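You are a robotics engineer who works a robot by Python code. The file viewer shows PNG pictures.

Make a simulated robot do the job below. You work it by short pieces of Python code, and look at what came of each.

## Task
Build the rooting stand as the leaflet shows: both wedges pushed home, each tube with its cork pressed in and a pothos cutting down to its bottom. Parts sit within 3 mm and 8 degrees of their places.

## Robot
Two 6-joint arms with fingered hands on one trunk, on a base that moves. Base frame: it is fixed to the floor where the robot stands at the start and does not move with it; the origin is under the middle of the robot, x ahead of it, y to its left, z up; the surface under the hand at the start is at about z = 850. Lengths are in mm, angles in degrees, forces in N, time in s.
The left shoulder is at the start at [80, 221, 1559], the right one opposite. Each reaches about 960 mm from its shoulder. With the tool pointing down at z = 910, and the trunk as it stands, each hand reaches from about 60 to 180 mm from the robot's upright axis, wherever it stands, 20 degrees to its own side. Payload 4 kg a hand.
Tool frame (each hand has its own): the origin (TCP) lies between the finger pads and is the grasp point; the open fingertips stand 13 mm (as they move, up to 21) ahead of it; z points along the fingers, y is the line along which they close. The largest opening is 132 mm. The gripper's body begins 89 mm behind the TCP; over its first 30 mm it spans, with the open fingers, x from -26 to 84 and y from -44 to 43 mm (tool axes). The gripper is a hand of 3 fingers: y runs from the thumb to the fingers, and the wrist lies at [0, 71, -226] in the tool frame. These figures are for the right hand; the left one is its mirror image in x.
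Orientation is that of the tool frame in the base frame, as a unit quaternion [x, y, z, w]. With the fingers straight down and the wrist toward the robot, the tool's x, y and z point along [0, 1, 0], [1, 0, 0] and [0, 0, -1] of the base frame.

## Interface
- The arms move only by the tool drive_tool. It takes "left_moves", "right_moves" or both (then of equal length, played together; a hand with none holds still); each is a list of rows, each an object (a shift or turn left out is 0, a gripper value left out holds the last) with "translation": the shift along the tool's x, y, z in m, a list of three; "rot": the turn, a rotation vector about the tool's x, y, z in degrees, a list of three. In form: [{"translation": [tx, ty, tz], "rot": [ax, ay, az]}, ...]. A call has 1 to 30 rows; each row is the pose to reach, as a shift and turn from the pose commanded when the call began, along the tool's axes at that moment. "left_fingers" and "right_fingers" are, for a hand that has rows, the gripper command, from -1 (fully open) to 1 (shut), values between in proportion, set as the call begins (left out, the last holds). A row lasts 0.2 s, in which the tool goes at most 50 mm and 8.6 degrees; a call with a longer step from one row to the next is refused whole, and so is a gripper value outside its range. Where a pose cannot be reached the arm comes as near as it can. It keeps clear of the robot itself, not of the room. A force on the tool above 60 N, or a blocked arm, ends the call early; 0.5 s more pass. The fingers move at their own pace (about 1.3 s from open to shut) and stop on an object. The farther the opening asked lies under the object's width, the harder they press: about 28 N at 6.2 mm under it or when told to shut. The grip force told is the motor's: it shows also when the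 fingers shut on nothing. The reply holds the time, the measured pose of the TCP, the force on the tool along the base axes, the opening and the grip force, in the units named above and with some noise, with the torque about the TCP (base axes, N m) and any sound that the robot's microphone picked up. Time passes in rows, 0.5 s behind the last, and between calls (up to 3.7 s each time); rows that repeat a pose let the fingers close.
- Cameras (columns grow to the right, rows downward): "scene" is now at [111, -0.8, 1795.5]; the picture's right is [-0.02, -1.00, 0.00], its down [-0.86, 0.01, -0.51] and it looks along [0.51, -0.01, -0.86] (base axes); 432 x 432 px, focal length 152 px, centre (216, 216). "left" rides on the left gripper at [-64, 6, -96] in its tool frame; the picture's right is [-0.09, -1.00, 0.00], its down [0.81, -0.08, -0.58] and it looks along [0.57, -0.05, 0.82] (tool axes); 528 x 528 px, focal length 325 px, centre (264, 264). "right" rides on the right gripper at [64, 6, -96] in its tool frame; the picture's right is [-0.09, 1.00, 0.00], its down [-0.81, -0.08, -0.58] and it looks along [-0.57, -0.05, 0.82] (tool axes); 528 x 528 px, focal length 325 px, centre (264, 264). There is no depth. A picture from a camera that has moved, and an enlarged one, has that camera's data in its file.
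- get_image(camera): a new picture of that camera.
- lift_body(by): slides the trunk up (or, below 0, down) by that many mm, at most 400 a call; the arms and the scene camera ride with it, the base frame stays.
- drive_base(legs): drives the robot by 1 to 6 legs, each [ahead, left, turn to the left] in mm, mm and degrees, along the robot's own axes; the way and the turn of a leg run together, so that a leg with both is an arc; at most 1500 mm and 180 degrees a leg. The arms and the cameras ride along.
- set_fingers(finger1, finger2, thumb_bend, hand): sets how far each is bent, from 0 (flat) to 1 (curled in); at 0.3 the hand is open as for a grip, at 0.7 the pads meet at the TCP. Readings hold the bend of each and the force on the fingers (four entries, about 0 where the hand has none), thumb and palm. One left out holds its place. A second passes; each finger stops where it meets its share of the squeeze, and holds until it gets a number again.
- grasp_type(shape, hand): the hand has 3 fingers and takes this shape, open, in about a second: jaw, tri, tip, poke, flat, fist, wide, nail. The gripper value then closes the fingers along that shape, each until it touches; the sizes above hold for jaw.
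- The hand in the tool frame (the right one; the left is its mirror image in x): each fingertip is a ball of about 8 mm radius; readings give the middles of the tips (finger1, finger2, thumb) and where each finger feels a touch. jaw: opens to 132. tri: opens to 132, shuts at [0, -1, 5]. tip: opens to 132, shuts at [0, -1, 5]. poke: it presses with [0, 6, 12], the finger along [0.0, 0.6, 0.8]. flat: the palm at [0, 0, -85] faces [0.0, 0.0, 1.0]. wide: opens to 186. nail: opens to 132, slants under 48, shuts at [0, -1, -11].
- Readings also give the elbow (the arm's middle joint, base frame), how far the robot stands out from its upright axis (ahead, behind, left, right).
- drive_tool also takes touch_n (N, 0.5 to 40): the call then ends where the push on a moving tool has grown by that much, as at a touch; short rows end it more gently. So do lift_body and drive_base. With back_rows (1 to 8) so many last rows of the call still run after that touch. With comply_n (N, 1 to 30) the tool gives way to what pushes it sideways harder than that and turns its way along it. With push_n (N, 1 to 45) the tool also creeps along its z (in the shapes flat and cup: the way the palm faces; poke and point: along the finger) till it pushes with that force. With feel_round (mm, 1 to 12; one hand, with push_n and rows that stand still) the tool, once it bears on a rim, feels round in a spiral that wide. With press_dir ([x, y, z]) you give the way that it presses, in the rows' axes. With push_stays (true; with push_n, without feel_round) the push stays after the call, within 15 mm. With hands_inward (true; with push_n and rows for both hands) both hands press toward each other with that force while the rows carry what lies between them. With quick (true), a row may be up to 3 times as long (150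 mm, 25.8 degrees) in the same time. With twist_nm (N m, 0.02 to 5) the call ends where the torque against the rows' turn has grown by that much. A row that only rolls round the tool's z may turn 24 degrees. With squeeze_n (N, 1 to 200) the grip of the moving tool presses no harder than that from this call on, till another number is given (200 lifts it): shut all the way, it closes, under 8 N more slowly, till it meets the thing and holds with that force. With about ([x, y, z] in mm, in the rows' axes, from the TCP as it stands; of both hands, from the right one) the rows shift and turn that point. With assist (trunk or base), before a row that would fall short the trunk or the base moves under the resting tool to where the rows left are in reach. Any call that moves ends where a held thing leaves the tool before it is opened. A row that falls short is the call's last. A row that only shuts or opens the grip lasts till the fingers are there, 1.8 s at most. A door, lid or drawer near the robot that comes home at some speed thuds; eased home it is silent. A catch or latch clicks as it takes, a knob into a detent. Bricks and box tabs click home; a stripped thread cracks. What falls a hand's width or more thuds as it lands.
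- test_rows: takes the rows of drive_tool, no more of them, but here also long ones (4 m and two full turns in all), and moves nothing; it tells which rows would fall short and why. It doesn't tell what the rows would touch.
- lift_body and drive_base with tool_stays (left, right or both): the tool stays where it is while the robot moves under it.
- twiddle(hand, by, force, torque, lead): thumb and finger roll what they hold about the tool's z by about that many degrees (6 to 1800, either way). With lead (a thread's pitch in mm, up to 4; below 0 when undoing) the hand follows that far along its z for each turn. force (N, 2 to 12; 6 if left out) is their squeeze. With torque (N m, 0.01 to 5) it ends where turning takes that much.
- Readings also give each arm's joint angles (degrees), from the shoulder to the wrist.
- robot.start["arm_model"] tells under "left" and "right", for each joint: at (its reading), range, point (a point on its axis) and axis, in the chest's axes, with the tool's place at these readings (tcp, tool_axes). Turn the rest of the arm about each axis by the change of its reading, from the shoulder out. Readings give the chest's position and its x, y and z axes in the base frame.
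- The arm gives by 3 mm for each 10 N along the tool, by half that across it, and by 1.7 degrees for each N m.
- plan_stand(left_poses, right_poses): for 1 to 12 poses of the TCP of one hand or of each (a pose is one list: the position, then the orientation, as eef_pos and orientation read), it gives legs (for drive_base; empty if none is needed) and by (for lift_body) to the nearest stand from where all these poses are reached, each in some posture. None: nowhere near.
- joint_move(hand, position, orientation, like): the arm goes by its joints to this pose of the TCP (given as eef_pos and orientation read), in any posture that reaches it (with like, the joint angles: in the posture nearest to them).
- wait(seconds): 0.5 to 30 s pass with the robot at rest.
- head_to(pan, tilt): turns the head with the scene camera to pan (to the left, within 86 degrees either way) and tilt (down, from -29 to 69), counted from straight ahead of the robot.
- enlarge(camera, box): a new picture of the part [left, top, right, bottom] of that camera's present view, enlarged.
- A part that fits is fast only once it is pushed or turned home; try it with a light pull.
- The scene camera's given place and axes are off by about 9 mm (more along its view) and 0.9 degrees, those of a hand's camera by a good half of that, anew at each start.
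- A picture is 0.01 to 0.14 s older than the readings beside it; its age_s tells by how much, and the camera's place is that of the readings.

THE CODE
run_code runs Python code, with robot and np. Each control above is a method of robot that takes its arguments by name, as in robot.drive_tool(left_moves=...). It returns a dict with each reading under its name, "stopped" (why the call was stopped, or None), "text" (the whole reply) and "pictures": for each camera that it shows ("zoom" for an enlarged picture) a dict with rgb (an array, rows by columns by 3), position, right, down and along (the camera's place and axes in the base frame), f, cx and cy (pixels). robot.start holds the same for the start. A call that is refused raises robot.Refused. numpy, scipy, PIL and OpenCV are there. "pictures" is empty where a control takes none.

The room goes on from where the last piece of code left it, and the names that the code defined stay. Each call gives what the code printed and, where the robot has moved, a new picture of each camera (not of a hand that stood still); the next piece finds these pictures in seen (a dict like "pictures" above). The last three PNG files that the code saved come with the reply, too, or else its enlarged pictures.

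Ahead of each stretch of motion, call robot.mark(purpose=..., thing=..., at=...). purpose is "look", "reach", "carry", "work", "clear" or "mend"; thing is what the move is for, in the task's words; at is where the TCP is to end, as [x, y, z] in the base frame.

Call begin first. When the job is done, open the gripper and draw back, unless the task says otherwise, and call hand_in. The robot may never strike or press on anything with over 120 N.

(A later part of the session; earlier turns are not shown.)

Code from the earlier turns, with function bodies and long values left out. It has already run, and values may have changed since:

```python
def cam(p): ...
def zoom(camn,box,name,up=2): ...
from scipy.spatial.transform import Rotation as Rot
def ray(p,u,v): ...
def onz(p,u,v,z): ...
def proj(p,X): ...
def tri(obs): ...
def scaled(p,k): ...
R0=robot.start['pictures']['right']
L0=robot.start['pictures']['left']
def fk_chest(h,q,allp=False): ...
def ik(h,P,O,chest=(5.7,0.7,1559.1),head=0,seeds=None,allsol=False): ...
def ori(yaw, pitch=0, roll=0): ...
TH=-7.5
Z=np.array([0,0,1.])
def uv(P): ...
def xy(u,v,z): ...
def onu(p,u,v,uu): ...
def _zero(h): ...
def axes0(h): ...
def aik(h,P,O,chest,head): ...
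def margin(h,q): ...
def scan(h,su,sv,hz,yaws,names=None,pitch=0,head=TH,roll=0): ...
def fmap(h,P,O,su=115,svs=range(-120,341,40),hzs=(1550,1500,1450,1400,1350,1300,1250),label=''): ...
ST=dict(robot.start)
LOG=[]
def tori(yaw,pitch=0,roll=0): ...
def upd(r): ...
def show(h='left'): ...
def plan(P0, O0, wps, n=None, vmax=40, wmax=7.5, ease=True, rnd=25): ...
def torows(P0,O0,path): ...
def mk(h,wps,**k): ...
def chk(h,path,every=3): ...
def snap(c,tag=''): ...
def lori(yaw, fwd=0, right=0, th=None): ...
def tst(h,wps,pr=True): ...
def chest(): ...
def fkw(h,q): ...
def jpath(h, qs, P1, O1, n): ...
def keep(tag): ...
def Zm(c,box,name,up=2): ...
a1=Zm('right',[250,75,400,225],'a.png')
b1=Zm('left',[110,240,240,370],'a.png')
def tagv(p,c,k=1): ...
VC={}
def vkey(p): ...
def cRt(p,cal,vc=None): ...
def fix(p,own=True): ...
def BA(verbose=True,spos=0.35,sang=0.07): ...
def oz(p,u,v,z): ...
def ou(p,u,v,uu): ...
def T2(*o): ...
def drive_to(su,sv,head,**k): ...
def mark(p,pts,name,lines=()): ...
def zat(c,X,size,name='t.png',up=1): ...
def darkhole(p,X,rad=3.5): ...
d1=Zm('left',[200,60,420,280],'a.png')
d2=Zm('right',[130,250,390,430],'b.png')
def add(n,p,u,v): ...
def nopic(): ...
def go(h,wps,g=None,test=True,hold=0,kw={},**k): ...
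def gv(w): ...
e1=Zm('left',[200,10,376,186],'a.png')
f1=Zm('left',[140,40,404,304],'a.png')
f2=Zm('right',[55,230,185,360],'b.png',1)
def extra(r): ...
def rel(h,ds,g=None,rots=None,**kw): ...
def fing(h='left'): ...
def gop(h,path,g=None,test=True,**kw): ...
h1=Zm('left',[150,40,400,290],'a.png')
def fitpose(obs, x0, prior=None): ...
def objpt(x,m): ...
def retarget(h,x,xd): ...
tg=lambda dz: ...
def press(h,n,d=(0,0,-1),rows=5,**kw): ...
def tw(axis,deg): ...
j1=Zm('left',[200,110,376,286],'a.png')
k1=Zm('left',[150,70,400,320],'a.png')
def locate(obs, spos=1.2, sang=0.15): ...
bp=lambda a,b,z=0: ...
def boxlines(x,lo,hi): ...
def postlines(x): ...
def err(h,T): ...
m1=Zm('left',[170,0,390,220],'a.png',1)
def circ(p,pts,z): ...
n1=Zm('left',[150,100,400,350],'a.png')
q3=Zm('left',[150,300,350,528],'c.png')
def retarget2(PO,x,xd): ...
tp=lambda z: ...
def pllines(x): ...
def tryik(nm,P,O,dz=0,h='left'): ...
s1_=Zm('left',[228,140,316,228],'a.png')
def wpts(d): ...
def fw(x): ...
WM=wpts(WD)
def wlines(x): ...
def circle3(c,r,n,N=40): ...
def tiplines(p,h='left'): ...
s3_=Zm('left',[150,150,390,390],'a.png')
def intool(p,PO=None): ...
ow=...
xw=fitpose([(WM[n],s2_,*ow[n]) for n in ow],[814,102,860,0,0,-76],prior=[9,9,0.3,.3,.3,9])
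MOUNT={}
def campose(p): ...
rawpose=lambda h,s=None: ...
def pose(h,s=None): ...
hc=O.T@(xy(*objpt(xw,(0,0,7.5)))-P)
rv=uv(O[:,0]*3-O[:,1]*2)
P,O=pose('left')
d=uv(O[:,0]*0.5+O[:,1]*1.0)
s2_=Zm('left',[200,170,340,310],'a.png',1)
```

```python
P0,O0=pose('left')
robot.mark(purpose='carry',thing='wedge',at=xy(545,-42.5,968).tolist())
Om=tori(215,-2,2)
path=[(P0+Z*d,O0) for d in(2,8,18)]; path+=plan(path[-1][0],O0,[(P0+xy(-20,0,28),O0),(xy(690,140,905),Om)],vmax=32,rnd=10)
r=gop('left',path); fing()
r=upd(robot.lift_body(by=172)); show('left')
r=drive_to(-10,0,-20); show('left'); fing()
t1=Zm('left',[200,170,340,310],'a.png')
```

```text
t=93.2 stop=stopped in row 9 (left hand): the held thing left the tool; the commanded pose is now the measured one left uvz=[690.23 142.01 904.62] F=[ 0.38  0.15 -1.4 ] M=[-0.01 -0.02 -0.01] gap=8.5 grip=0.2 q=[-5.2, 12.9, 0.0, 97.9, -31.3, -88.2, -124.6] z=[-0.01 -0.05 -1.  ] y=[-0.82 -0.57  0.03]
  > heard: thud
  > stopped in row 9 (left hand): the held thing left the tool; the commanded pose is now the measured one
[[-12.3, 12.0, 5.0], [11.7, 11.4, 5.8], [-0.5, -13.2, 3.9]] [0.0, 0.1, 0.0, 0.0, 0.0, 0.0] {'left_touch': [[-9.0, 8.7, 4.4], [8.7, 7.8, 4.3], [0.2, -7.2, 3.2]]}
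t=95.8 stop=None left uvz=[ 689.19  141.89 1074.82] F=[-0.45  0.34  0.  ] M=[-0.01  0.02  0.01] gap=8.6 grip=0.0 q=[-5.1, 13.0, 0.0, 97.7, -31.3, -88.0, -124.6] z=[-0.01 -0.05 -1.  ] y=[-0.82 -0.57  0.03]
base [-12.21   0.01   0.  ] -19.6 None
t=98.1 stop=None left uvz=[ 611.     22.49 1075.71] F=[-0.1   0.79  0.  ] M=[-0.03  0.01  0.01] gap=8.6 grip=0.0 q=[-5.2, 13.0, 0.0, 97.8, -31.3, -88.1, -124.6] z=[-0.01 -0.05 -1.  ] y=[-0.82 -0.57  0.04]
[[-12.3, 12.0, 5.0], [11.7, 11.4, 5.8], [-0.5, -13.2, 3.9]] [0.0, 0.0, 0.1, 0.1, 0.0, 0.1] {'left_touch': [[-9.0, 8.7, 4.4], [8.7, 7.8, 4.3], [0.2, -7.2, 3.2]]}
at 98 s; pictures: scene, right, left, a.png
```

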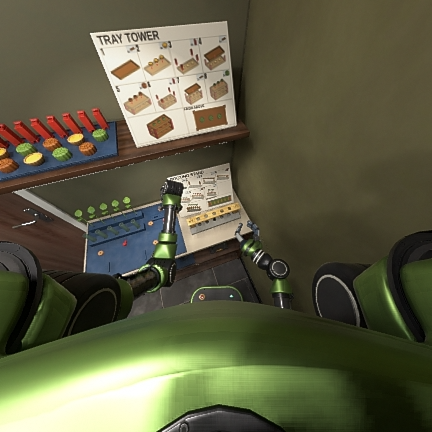

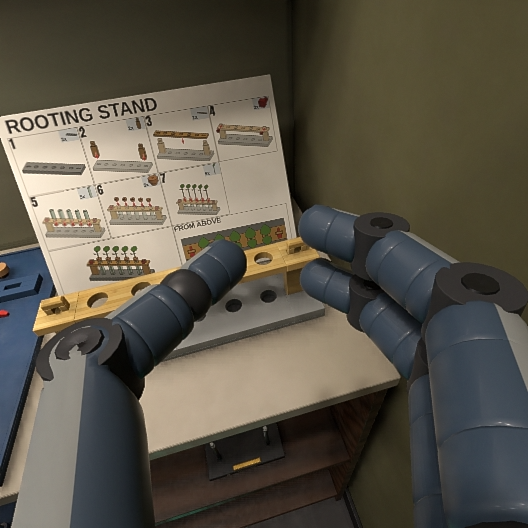

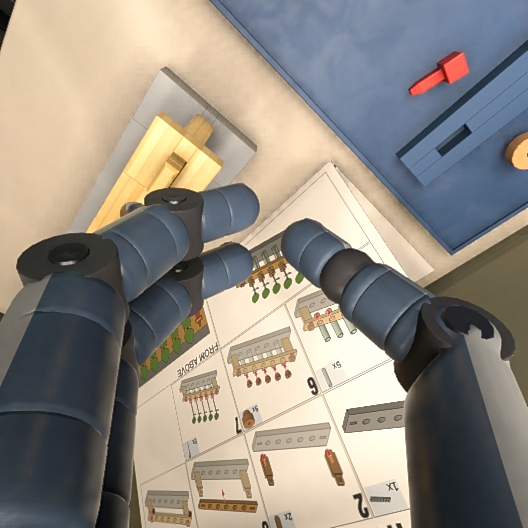

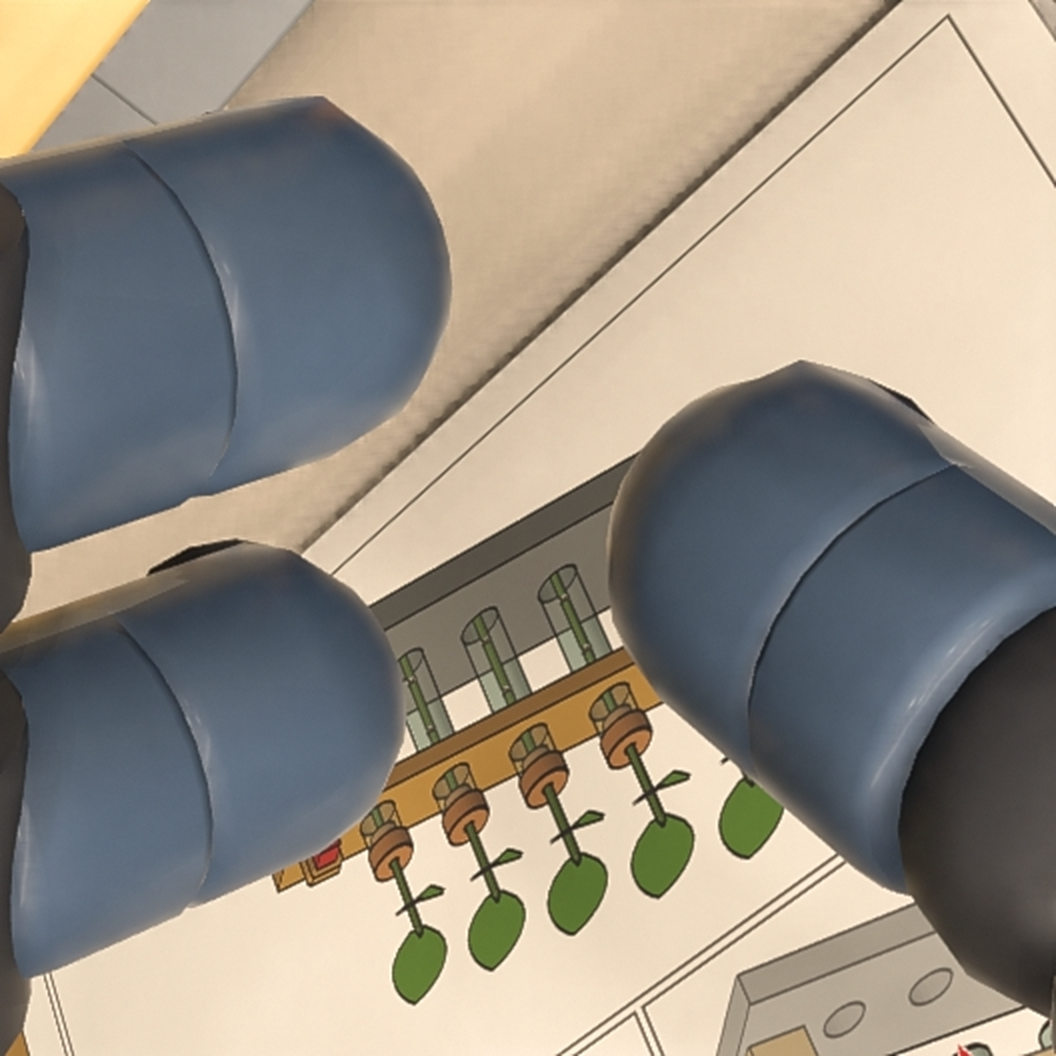

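```python
t1=Zm('left',[395,30,483,118],'a.png')
t2=zat('scene',xy(690,130,865),40,'b.png',1)
```

```text
at 98 s; pictures: a.png, b.png
```

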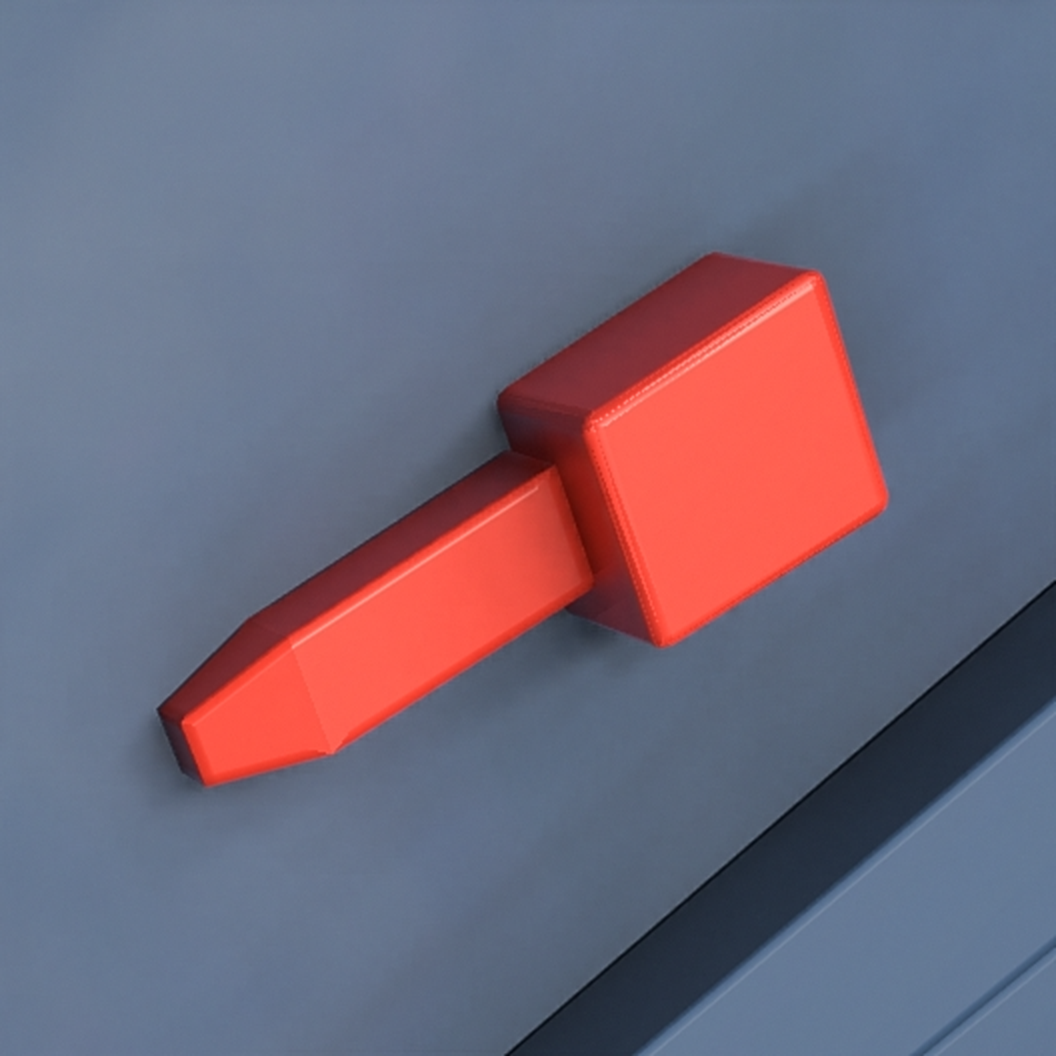

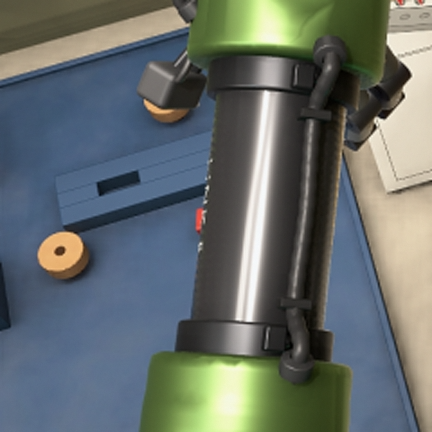

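```python
ow=dict(rbn=(715,252),fbn=(496,402),rtn=(821,271),rtf=(890,505),ftn=(585,424),ftf=(660,648),ttn=(290,646),ttf=(331,753),etn=(183,721),etf=(206,787),tbn=(247,621),ebn=(157,711))
xw=fitpose([(WM[n],t1,*ow[n]) for n in ow],[690,130,860,0,0,-100],prior=[50,50,0.1,9,9,30])
print(oz(t1,640,1056,873.3))
for dz in(0,-60,-120,-170):
    tryik(f'pick {dz}',(xw[0],xw[1],872),tori(xw[5]+270,-2,0),dz)
    tryik(f'pick other {dz}',(xw[0],xw[1],872),tori(xw[5]+90,-2,0),dz)
tryik('w2',(608,413,872),tori(257,-2,0));tryik('w2',(608,413,872),tori(257,-2,0),-60);tryik('w2',(608,413,872),tori(77,-2,0),-60)
nopic()
```

```text
fit [ 692.92  135.76  859.98   -0.73   -0.61 -104.4 ] res [ 1. -1. -4. -3.  1. -3.  0.  4. -0. -2. -1.  5. -1. -8.  1.  3. -1.  2.  1.  1.  2.  0.  1.  0.]
[720.88 113.34 873.3 ]
pick 0 D687 [ 16.  23.  47.  12. -34. 162.] ok
pick other 0 D781 None NO
pick -60 D647 [ 16.  19.  65.   9. -46. 166.] ok
pick other -60 D746 None NO
pick -120 D610 [ 16.  18.  77.   8. -57. 168.] ok
pick other -120 D715 [  14.   47.   27.   -6. -112.   -9.] ok
pick -170 D583 [ 16.  18.  84.   7. -65. 169.] ok
pick other -170 D691 [  14.   42.   45.   -6. -125.  -10.] NO
w2 D680 [  40.   21.   51.  -39.  -56. -105.] ok
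w2 D640 [  40.   17.   67.  -35.  -66. -114.] ok
w2 D701 [  50.   35.   39.   27. -101.   45.] ok
at 98 s; pictures: n.png
```

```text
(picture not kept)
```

```python
def cell(P,O,su,sv,hz,h='left',hd=TH-20):
    o,D=aik(h,xy(*P),O,xy(su,sv,hz),hd)
    return f'D{D:.0f}/'+(f'{o[0][5]:.0f}/{o[0][6]:.0f}' if o else '-')
for su,sv in((-12,0),(40,0),(80,0),(110,0),(110,30),(80,40)):
    for hz in(1575,1520,1470,1420):
        print(su,sv,hz,'pick',cell((692,142,875),tori(7.6,-2),su,sv,hz),'wL',cell((540,-42,968),tori(112,-2),su,sv,hz),'w2',cell((602,413,875),tori(99,-2),su,sv,hz),'wR',cell((555,-363,968),tori(112,-2),su,sv,hz))
nopic()
```

```text
-12 0 1575 pick D781/- wL D564/-68/131 w2 D721/- wR D735/-
-12 0 1520 pick D749/- wL D529/-76/135 w2 D686/-94/64 wR D708/-44/155
-12 0 1470 pick D722/- wL D500/-83/139 w2 D657/-102/70 wR D686/-55/159
-12 0 1420 pick D698/-122/12 wL D474/-90/142 w2 D630/-109/75 wR D668/-63/161
40 0 1575 pick D740/- wL D530/-67/134 w2 D689/-90/57 wR D708/-39/159
40 0 1520 pick D707/-110/11 wL D493/-76/139 w2 D653/-100/64 wR D680/-51/163
40 0 1470 pick D678/-122/13 wL D461/-83/142 w2 D622/-108/70 wR D657/-60/165
40 0 1420 pick D653/-131/14 wL D433/-91/146 w2 D594/-114/75 wR D638/-67/166
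80 0 1575 pick D710/-102/10 wL D506/-66/137 w2 D666/-95/57 wR D689/-43/165
80 0 1520 pick D675/-117/12 wL D467/-74/141 w2 D628/-104/63 wR D660/-54/167
80 0 1470 pick D645/-127/14 wL D433/-82/145 w2 D596/-111/68 wR D637/-62/169
80 0 1420 pick D618/-135/16 wL D403/-90/148 w2 D567/-118/74 wR D617/-70/170
110 0 1575 pick D688/-109/11 wL D490/-65/140 w2 D650/-98/56 wR D676/-45/169
110 0 1520 pick D652/-120/13 wL D448/-73/144 w2 D611/-106/62 wR D647/-56/171
110 0 1470 pick D621/-129/15 wL D414/-81/147 w2 D578/-114/67 wR D623/-64/172
110 0 1420 pick D592/-138/16 wL D382/-90/151 w2 D548/-120/72 wR D603/-71/172
110 30 1575 pick D690/-108/14 wL D501/-63/145 w2 D637/-97/59 wR D698/-40/171
110 30 1520 pick D654/-120/17 wL D460/-72/148 w2 D598/-105/65 wR D670/-52/172
110 30 1470 pick D623/-128/19 wL D427/-80/151 w2 D564/-112/70 wR D647/-61/173
110 30 1420 pick D595/-137/21 wL D396/-88/154 w2 D533/-119/76 wR D627/-68/174
80 40 1575 pick D713/-101/14 wL D521/-64/143 w2 D650/-94/62 wR D718/-32/166
80 40 1520 pick D678/-116/17 wL D482/-72/147 w2 D611/-103/67 wR D690/-48/169
80 40 1470 pick D648/-126/19 wL D450/-80/150 w2 D578/-110/73 wR D668/-57/170
80 40 1420 pick D621/-134/21 wL D421/-88/153 w2 D547/-116/78 wR D649/-65/171
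at 98 s; pictures: n.png
```

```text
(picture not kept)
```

```python
class Stop(Exception): pass
def upd(r,ok=('force on the tool changed',)):
    for k,v in r.items():
        if k!='pictures': ST[k]=v
    LOG.append({k:v for k,v in r.items() if k!='pictures'})
    if r.get('stopped') and not any(o in r['stopped'] for o in ok):
        extra(r); raise Stop(r['stopped'])
    return r
def go2(lpath,rpath,**kw):
    a={'left_moves':torows(*pose('left'),lpath),'right_moves':torows(*pose('right'),rpath)}
    t=robot.test_rows(**a)['text']
    if not t.startswith('every'): print(t[:700]); chk('left',lpath); chk('right',rpath); raise Stop('not in reach')
    r=upd(robot.drive_tool(**a,**kw)); show('left'); show('right'); extra(r); return r
PA=22.3
robot.mark(purpose='mend',thing='wedge',at=xy(692,142,875).tolist())
r=drive_to(102,0,-20); show('left'); show('right')
Og=tori(xw[5]+90+PA,-2,0)
lpath=plan(*pose('left'),[(xy(700,80,1040),lori(-100,12)),(xy(700,130,985),lori(-45,16)),(xy(690,142,925),Og)])
ORo=tori(-90-12,0,80)
rpath=plan(*pose('right'),[(xy(400,-160,1000),ORo)],n=len(lpath))
r=go2(lpath,rpath,left_fingers=gv(26))
print(ST['left_bend'],ST['left_fingertips'])
```

```text
base [104.03   2.     0.  ] -20.4 None
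t=100.3 stop=None left uvz=[ 721.23   16.87 1076.96] F=[-0.15 -0.42  0.8 ] M=[ 0.02 -0.03  0.04] gap=8.6 grip=0.1 q=[-5.2, 12.9, 0.0, 97.9, -31.3, -88.1, -124.6] z=[-0.01 -0.05 -1.  ] y=[-0.82 -0.57  0.03]
t=100.3 stop=None right uvz=[ 438.26 -273.54 1180.6 ] F=[-0.5  -0.07 -1.  ] M=[-0.01 -0.03  0.02] gap=20.3 grip=0.0 q=[5.5, -42.5, 0.0, 130.1, 82.0, -51.1, 9.5] z=[ 0.95 -0.26 -0.17] y=[-0.26 -0.97  0.  ]
left hand would fall short: row 16, 17, 18, 19, 20, 21, 22, 23 (row 16: joint 5 at its end (1 is at the shoulder); short by 6.0 mm and 8.0 degrees; no clear posture reaches the last pose from here; it does with the base 0.0 mm ahead and 200.0 to the left; it does with the tool turned by [11.0, -11.0, 0.0] degrees about the base axes; with assist the robot looks for a place from which the rows are in reach)
right hand would fall short: row 19, 20, 21, 22, 23 (row 19: joint 4 at its end (1 is at the shoulder); short by 8.0 mm and 0.0 degrees; another posture of the arm reaches the last pose; with assist the robot looks for a place from which the rows are in reach)
left fingertips at the last p
0 [ 720.   20. 1075.] wrist [ 662.  -11. 1302.] D533 [  -5.   13.   97.  -33.  -88. -122.]
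3 [ 711.   48. 1058.] wrist [ 649.   -1. 1281.] D530 [  -4.   10.   98.  -40.  -93. -103.]
6 [ 701.   78. 1041.] wrist [ 642.    9. 1259.] D534 [  -3.    8.   97.  -44. -100.  -83.]
9 [ 700.   99. 1020.] wrist [ 660.   31. 1242.] D552 [   0.    9.   92.  -40. -108.  -65.]
12 [700. 119. 998.] wrist [ 678.   60. 1226.] D568 [   5.   10.   88.  -32. -113.  -46.]
15 [698. 132. 975.] wrist [ 700.   87. 1207.] D592 [   8.   12.   82.  -21. -118.  -27.]
18 [694. 137. 951.] wrist [ 731.  112. 1183.] D627 [  12.   17.   71.   -7. -121.   -7.]
21 [690. 141. 928.] wrist [ 751.  146. 1156.] D656 [  16.   21.   61.    6. -119.   11.]
22 [690. 142. 925.] wrist [ 752.  151. 1153.] D659 [  17.   21.   60.    8. -119.   13.]
0 [ 438. -272. 1178.] wrist [ 205. -282. 1217.] D379 [  4. -41. 129.  82. -50.  10.]
3 [ 433. -257. 1154.] wrist [ 200. -269. 1193.] D399 [ -1. -42. 125.  86. -45.   4.]
6 [ 427. -241. 1128.] wrist [ 194. -255. 1168.] D421 [ -7. -42. 121.  92. -39.  -3.]
9 [ 422. -225. 1103.] wrist [ 189. -241. 1142.] D444 [-15. -42. 116. 101. -33. -11.]
12 [ 416. -209. 1078.] wrist [ 184. -226. 1117.] D468 [-23. -41. 111. 114. -27. -24.]
15 [ 411. -193. 1052.] wrist [ 179. -212. 1092.] D492 [-33. -40. 106. 135. -22. -43.]
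18 [ 406. -177. 1027.] wrist [ 174. -198. 1066.] D517 [-43. -38. 101. 164. -20. -69.]
21 [ 401. -162. 1003.] wrist [ 169. -185. 1042.] D541 [ -52.  -36.   95. -172.  -23.  -90.]
22 [ 400. -160. 1000.] wrist [ 168. -183. 1039.] D544 [ -53.  -35.   94. -170.  -24.  -93.]
Traceback (most recent call last):
  File "code79", line 22, in <module>
    r=go2(lpath,rpath,left_fingers=gv(26))
  File "code79", line 13, in go2
    if not t.startswith('every'): print(t[:700]); chk('left',lpath); chk('right',rpath); raise Stop('not in reach')
                                                                                         ^^^^^^^^^^^^^^^^^^^^^^^^^^
Stop: not in reach
at 100 s; pictures: scene, right, left
```

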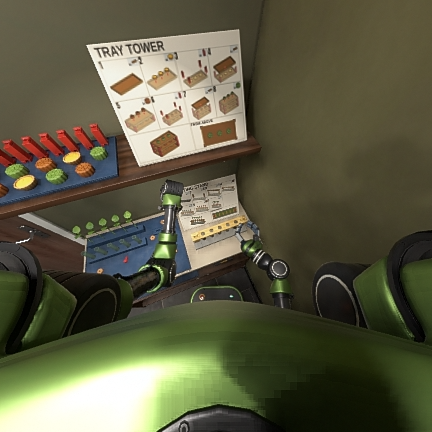

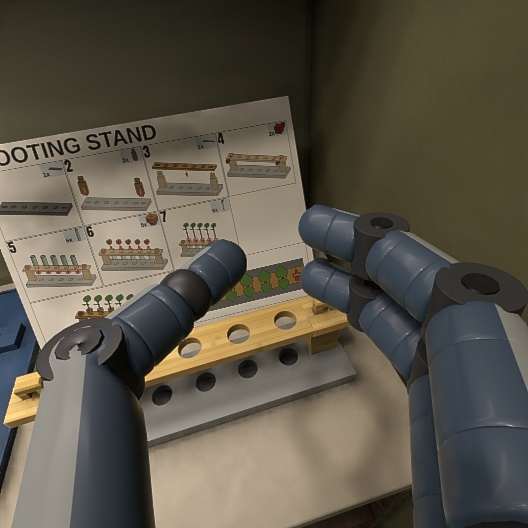

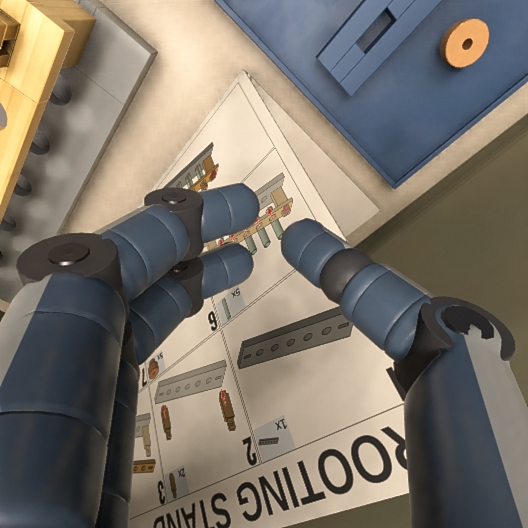

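```python
Oh=tw((0,1,0),-9)@Og
lpath=plan(*pose('left'),[(xy(700,80,1030),lori(-100,14)),(xy(695,130,965),lori(-45,20)),(xy(690,142,912),Oh)])
ORo=tori(-90,0,80)
rpath=plan(*pose('right'),[(xy(410,-197,1005),ORo)],n=len(lpath))
r=go2(lpath,rpath,left_fingers=gv(26))
print(ST['left_bend'],ST['left_fingertips'])
for z in(895,885,875): tryik(z,(692,142,z),Og)
t1=zat('left',xy(*objpt(xw,(10,0,7))),140,'a.png',2); mark(t1,[],'a.png',wlines(xw))
```

```text
t=105.4 stop=None left uvz=[692.01 144.45 910.96] F=[-0.24  0.27  0.2 ] M=[ 0.01  0.   -0.03] gap=26.0 grip=0.1 q=[16.3, 14.2, 0.0, 69.5, 7.3, -112.1, 12.2] z=[ 0.18  0.   -0.98] y=[0.97 0.14 0.18]
t=105.4 stop=None right uvz=[ 412.29 -198.03 1004.13] F=[ 0.5  -0.74  0.1 ] M=[-0.01 -0.   -0.03] gap=20.3 grip=0.1 q=[1.5, -35.4, 0.0, 95.9, 97.1, -62.0, -23.2] z=[ 0.98  0.   -0.17] y=[ 0.   -1.    0.01]
[0.62, 0.62, 0.62] [[-11.9, 21.9, 5.5], [12.0, 20.4, 5.4], [0.2, -22.2, 3.9]]
895 D677 [  17.   23.   52.    8. -113.   12.] ok
885 D684 [  17.   24.   49.    8. -111.   12.] ok
875 D691 [  17.   25.   46.    7. -108.   11.] ok
at 105 s; pictures: scene, right, left, a.png
```

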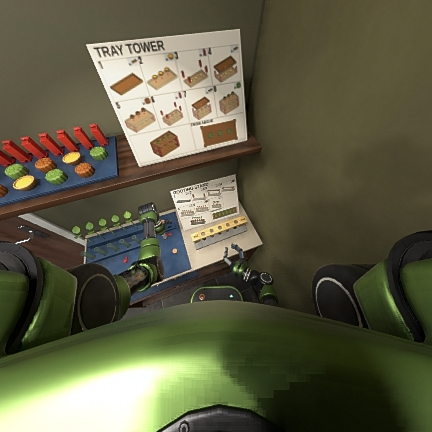

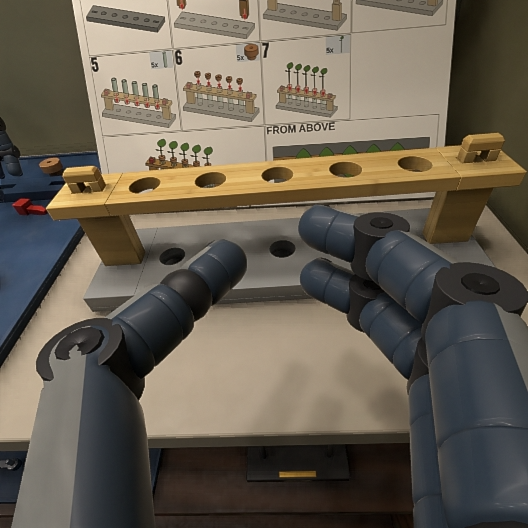

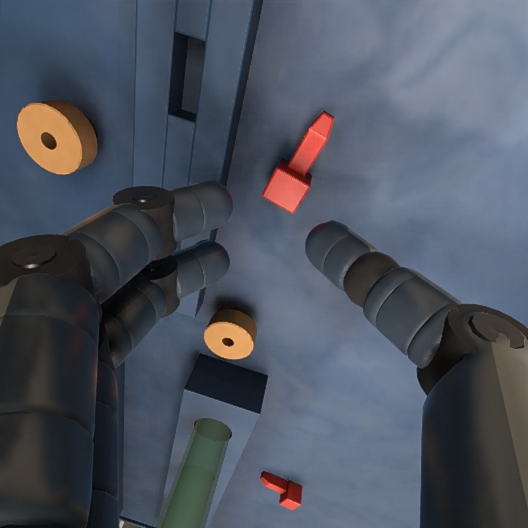

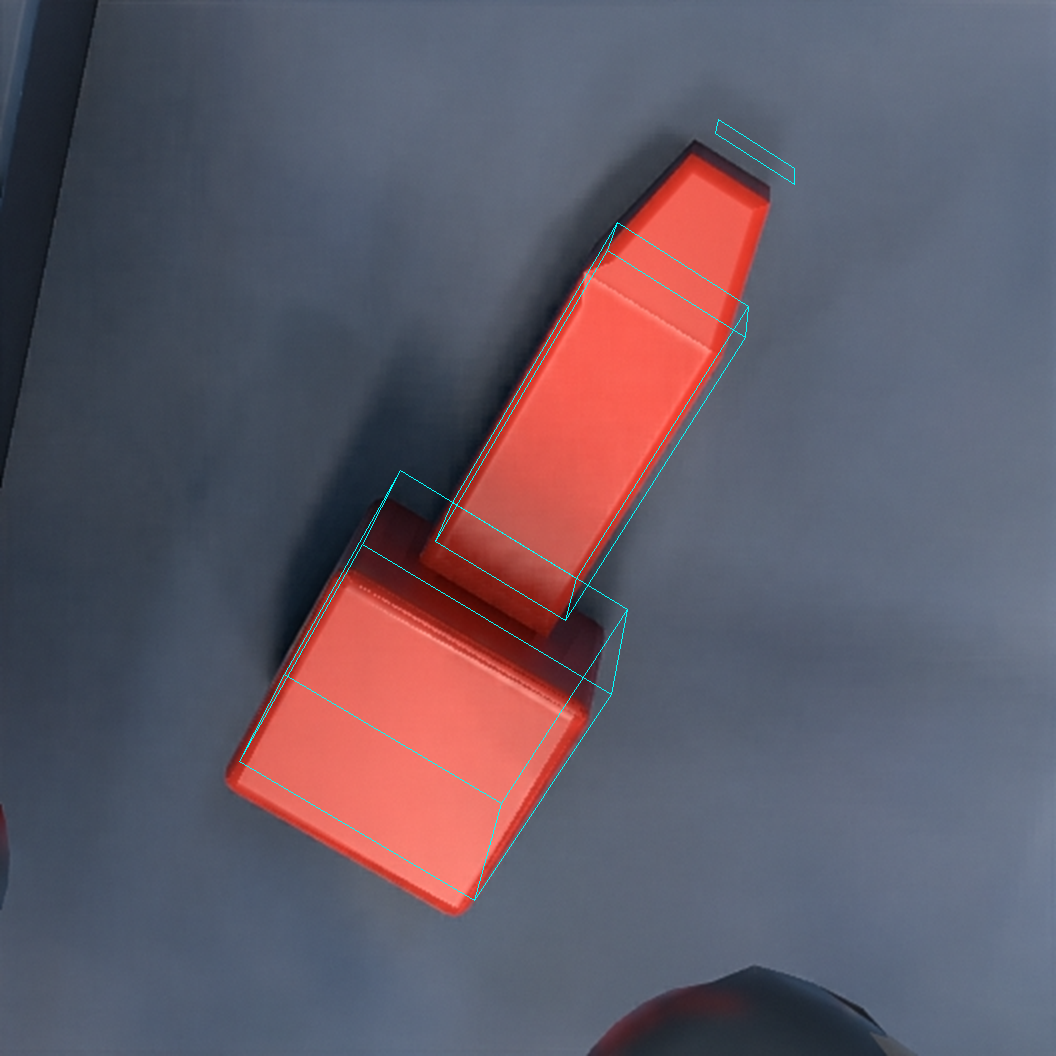

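```python
ow=dict(ftf=(347,570),ftn=(589,715),rtf=(224,779),rtn=(460,919),fbf=(383,495),fbn=(604,625),ttf=(585,272),ttn=(714,352),etf=(693,152),etn=(768,203))
xw=fitpose([(WM[n],t1,*ow[n]) for n in ow],[693,136,859.8,0,0,-104],prior=[50,50,0.3,.3,.3,30])
print('holder edge top',oz(t1,56,0,873.3),oz(t1,0,290,873.3),'foot',oz(t1,98,0,859.8),oz(t1,0,480,859.8))
t2=zat('right',xy(700,140,890),110,'a.png',2)
```

```text
fit [ 693.6   137.23  859.97   -0.03   -0.18 -103.82] res [-3. -6.  4. -4. -0.  2. -0. -2. -2. -3.  4.  3. -2. -1.  8.  4. -4.  3. -0.  1.]
holder edge top [720.67 106.18 873.3 ] [720.93 120.28 873.3 ] foot [721.47 107.55 859.8 ] [722.02 134.36 859.8 ]
at 105 s; pictures: a.png
```

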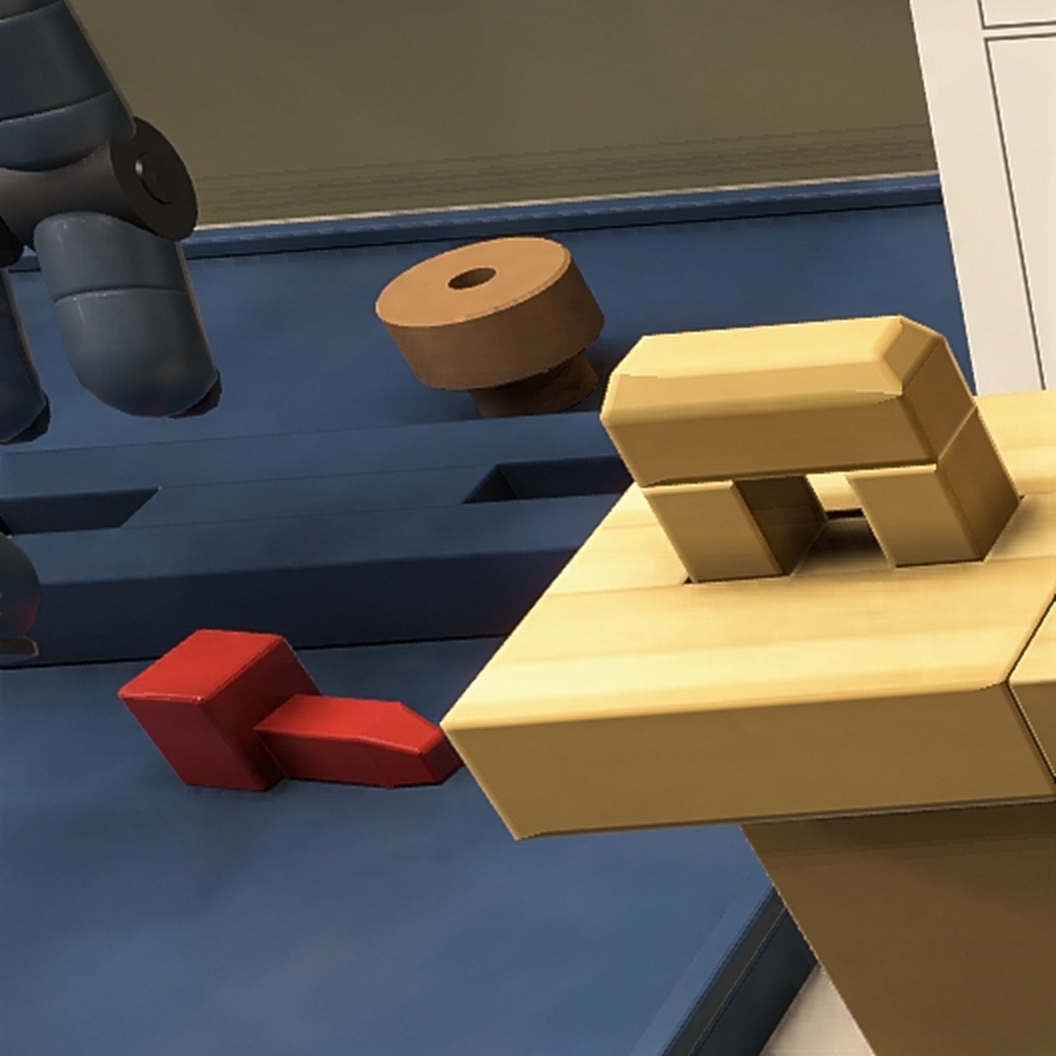

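```python
Og=tori(xw[5]+90+PA,-2,0)
gp=xy(*objpt(xw,(-1,0,0))); Pg=gp-Og@np.array([-6,-0.5,0]); Pg[2]=876.3
print(uv(Pg))
path=[(Pg+Z*d,tw((0,1,0),-a)@Og) for d,a in((30,8),(24,5),(18,2),(12,0),(7,0),(5,0),(5,0))]
r=gop('left',path,g=gv(17.5)); fing()
P,O=pose('left'); print('grip point in tool',O.T@(gp+Z*11-P),uv(P))
t1=Zm('left',[190,130,350,290],'a.png',2); mark(t1,[],'a.png',wlines(xw)+tiplines(t1))
```

```text
[693.45 144.21 876.3 ]
t=106.9 stop=None left uvz=[693.01 142.25 881.32] F=[-0.34  0.26  0.3 ] M=[ 0.01  0.01 -0.02] gap=17.9 grip=0.0 q=[16.5, 23.3, 0.0, 49.8, 7.8, -110.1, 12.3] z=[ 0.04  0.01 -1.  ] y=[0.99 0.15 0.04]
[[-12.2, 16.9, 4.5], [12.1, 16.2, 5.2], [-0.1, -18.4, 4.1]] [0.1, 0.0, 0.1, 0.1, 0.1, 0.0] {'left_touch': [[-9.0, 8.7, 4.4], [8.7, 7.8, 4.3], [0.2, -7.2, 3.2]]}
grip point in tool [-4.14 -0.16 10.35] [693.01 142.25 881.32]
at 107 s; pictures: scene, left, a.png
```

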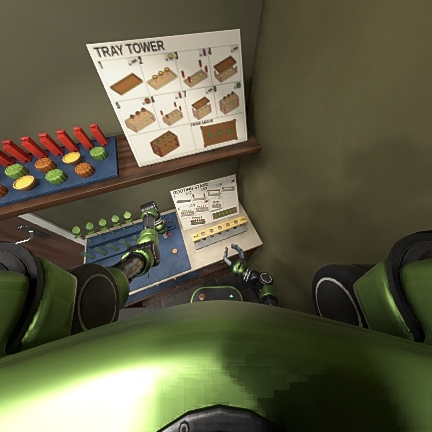

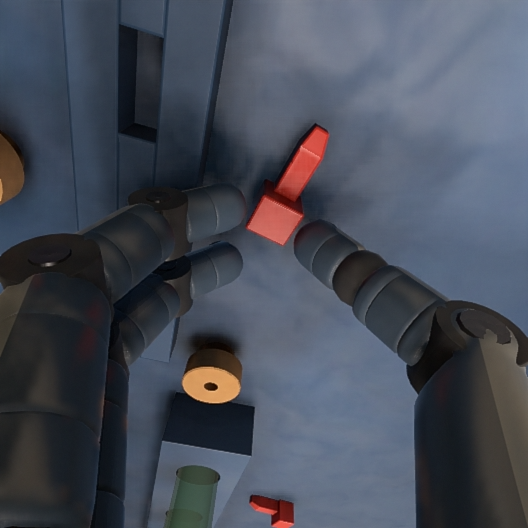

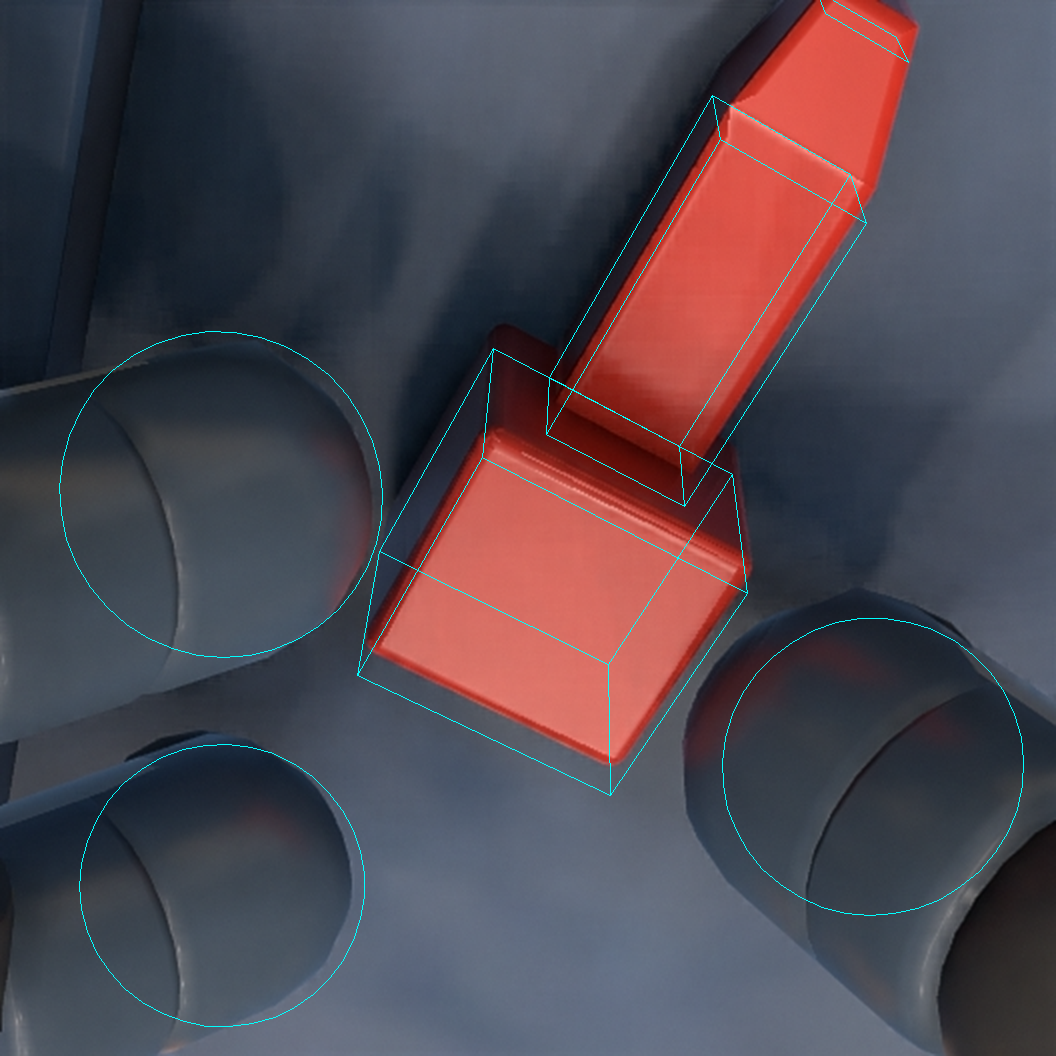

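```python
r=rel('left',[(-0.2,0,-2),(-0.4,0,-3.5),(-0.5,0,-4.5),(-0.5,0,-5.5),(-0.5,0,-6.3)],touch_n=2); fing()
r=rel('left',[(0,0,0)]*4,g=gv(8),squeeze_n=10); fing()
t1=Zm('left',[190,130,350,290],'a.png',1)
t2=zat('right',xy(694,137,875),88,'b.png',1)
```

```text
t=108.5 stop=stopped in row 5 (left hand): the force on the tool changed by as much as was asked; the commanded pose now lies on the row's line, as far along as the tool got left uvz=[691.5  142.47 877.74] F=[-0.47  0.54  0.4 ] M=[-0.01 -0.   -0.04] gap=17.2 grip=0.0 q=[16.5, 23.5, 0.0, 48.7, 7.8, -109.2, 12.2] z=[ 0.04  0.01 -1.  ] y=[0.99 0.15 0.04]
  > stopped in row 5 (left hand): the force on the tool changed by as much as was asked; the commanded pose now lies on the row's line, as far along as the tool got
[[-12.6, 14.9, 5.1], [12.1, 16.2, 5.2], [-0.1, -18.4, 4.1]] [1.0, 0.0, 0.0, 0.1, 0.1, 0.1] {'left_touch': [[-11.7, 27.7, 5.7], None, None]}
t=109.8 stop=None left uvz=[691.68 142.72 877.65] F=[-0.34  1.06 -0.7 ] M=[0.01 0.02 0.01] gap=10.2 grip=9.9 q=[16.5, 23.5, 0.0, 48.6, 7.8, -109.2, 12.2] z=[ 0.04  0.01 -1.  ] y=[0.99 0.15 0.04]
[[-12.0, 13.9, 6.0], [13.1, 6.8, 2.3], [0.6, -11.1, 3.3]] [6.9, 0.0, 0.0, 0.1, 6.8, 0.0] {'left_touch': [[-8.6, 10.5, 5.7], None, [-3.0, -5.3, 4.3]]}
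at 110 s; pictures: scene, left, a.png, b.png
```

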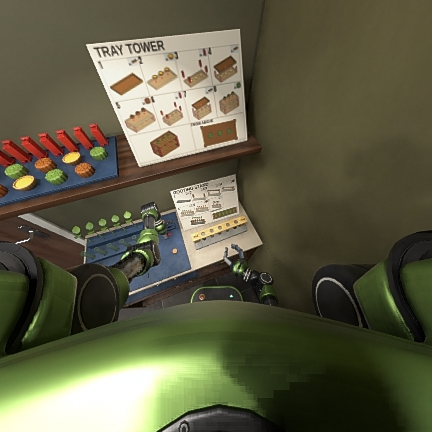

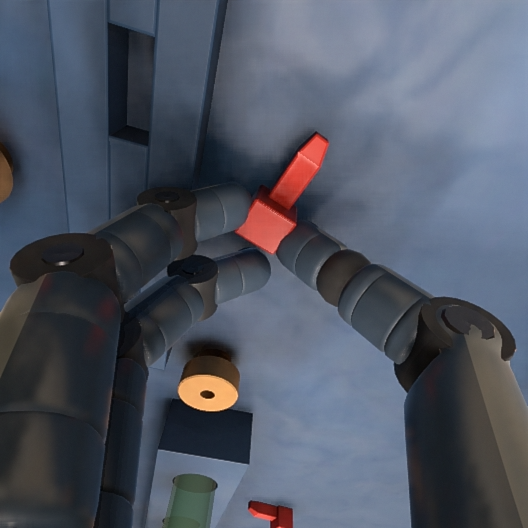

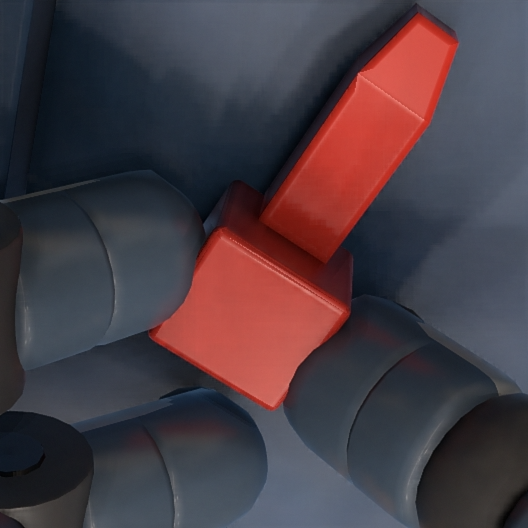

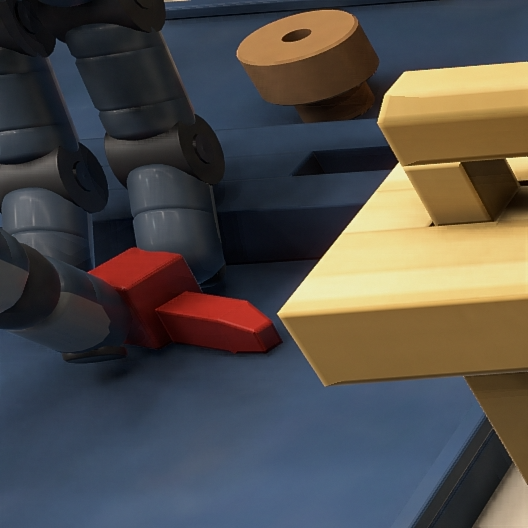

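```python
r=rel('left',[(-1.5,0,0.2),(-2.5,0,0.2)])
r=press('left',9,rows=5); fing()
t1=Zm('left',[190,130,350,290],'a.png',1)
t2=zat('right',xy(694,137,875),88,'b.png',1)
```

```text
t=110.4 stop=None left uvz=[690.42 142.41 877.26] F=[0.61 1.49 0.  ] M=[ 0.03 -0.05 -0.01] gap=9.6 grip=8.1 q=[16.5, 23.2, 0.0, 49.2, 7.8, -109.4, 12.3] z=[ 0.04  0.01 -1.  ] y=[0.99 0.15 0.04]
t=112.1 stop=None left uvz=[688.98 141.47 874.23] F=[-2.37  0.39  8.  ] M=[-0.06 -0.02 -0.04] gap=9.9 grip=9.1 q=[16.6, 23.7, 0.0, 47.6, 7.8, -108.3, 12.0] z=[ 0.04  0.01 -1.  ] y=[0.99 0.15 0.04]
[[-11.9, 14.2, 5.0], [11.1, 6.5, 1.8], [-0.3, -11.2, 3.0]] [10.4, 0.0, 0.0, 0.0, 11.2, 0.0] {'left_touch': [[-9.5, 12.8, 4.4], None, [-2.2, -6.8, 4.8]]}
at 112 s; pictures: scene, left, a.png, b.png
```

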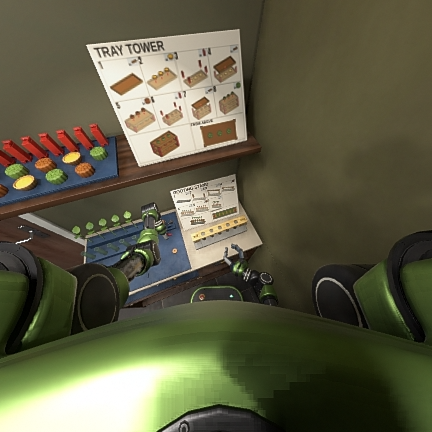

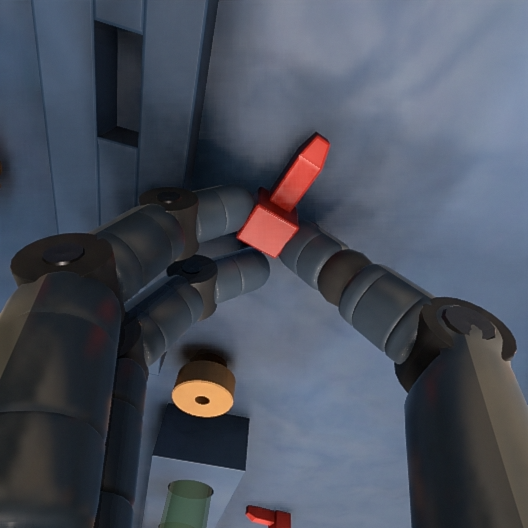

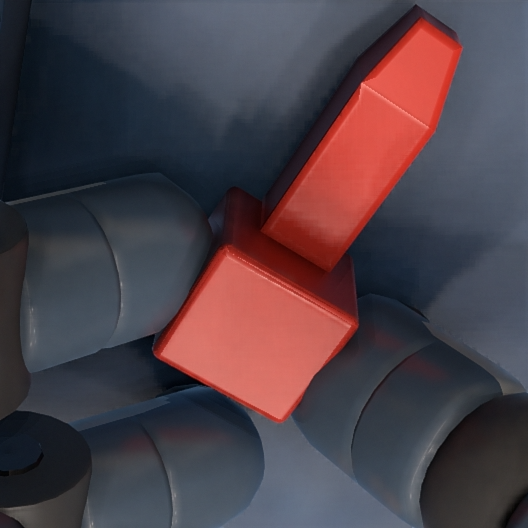

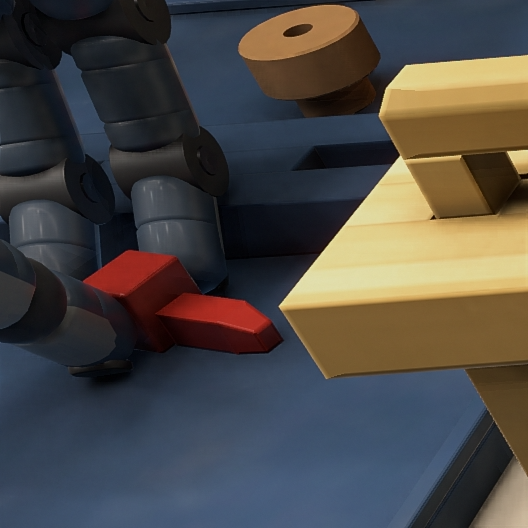

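```python
robot.mark(purpose='carry',thing='wedge',at=xy(550,-42.5,968).tolist())
r=rel('left',[(0,0,4),(0,0,8),(0,0,14),(-2,0,20)]); fing()
t1=Zm('left',[190,120,350,280],'a.png',2)
t2=zat('right',xy(688,137,888),88,'b.png',1)
```

```text
t=113.4 stop=None left uvz=[688.33 143.16 891.6 ] F=[-0.42 -0.66  0.2 ] M=[ 0.04  0.03 -0.01] gap=9.9 grip=9.0 q=[16.5, 21.4, 0.0, 54.4, 8.0, -112.7, 12.8] z=[ 0.04  0.01 -1.  ] y=[0.99 0.15 0.04]
[[-11.6, 14.2, 6.7], [11.1, 6.5, 1.8], [-0.3, -11.2, 3.0]] [6.5, 0.1, 0.1, 0.0, 6.4, 0.0] {'left_touch': [[-9.0, 9.1, 4.9], None, [-3.0, -5.5, 3.9]]}
at 113 s; pictures: scene, left, a.png, b.png
```

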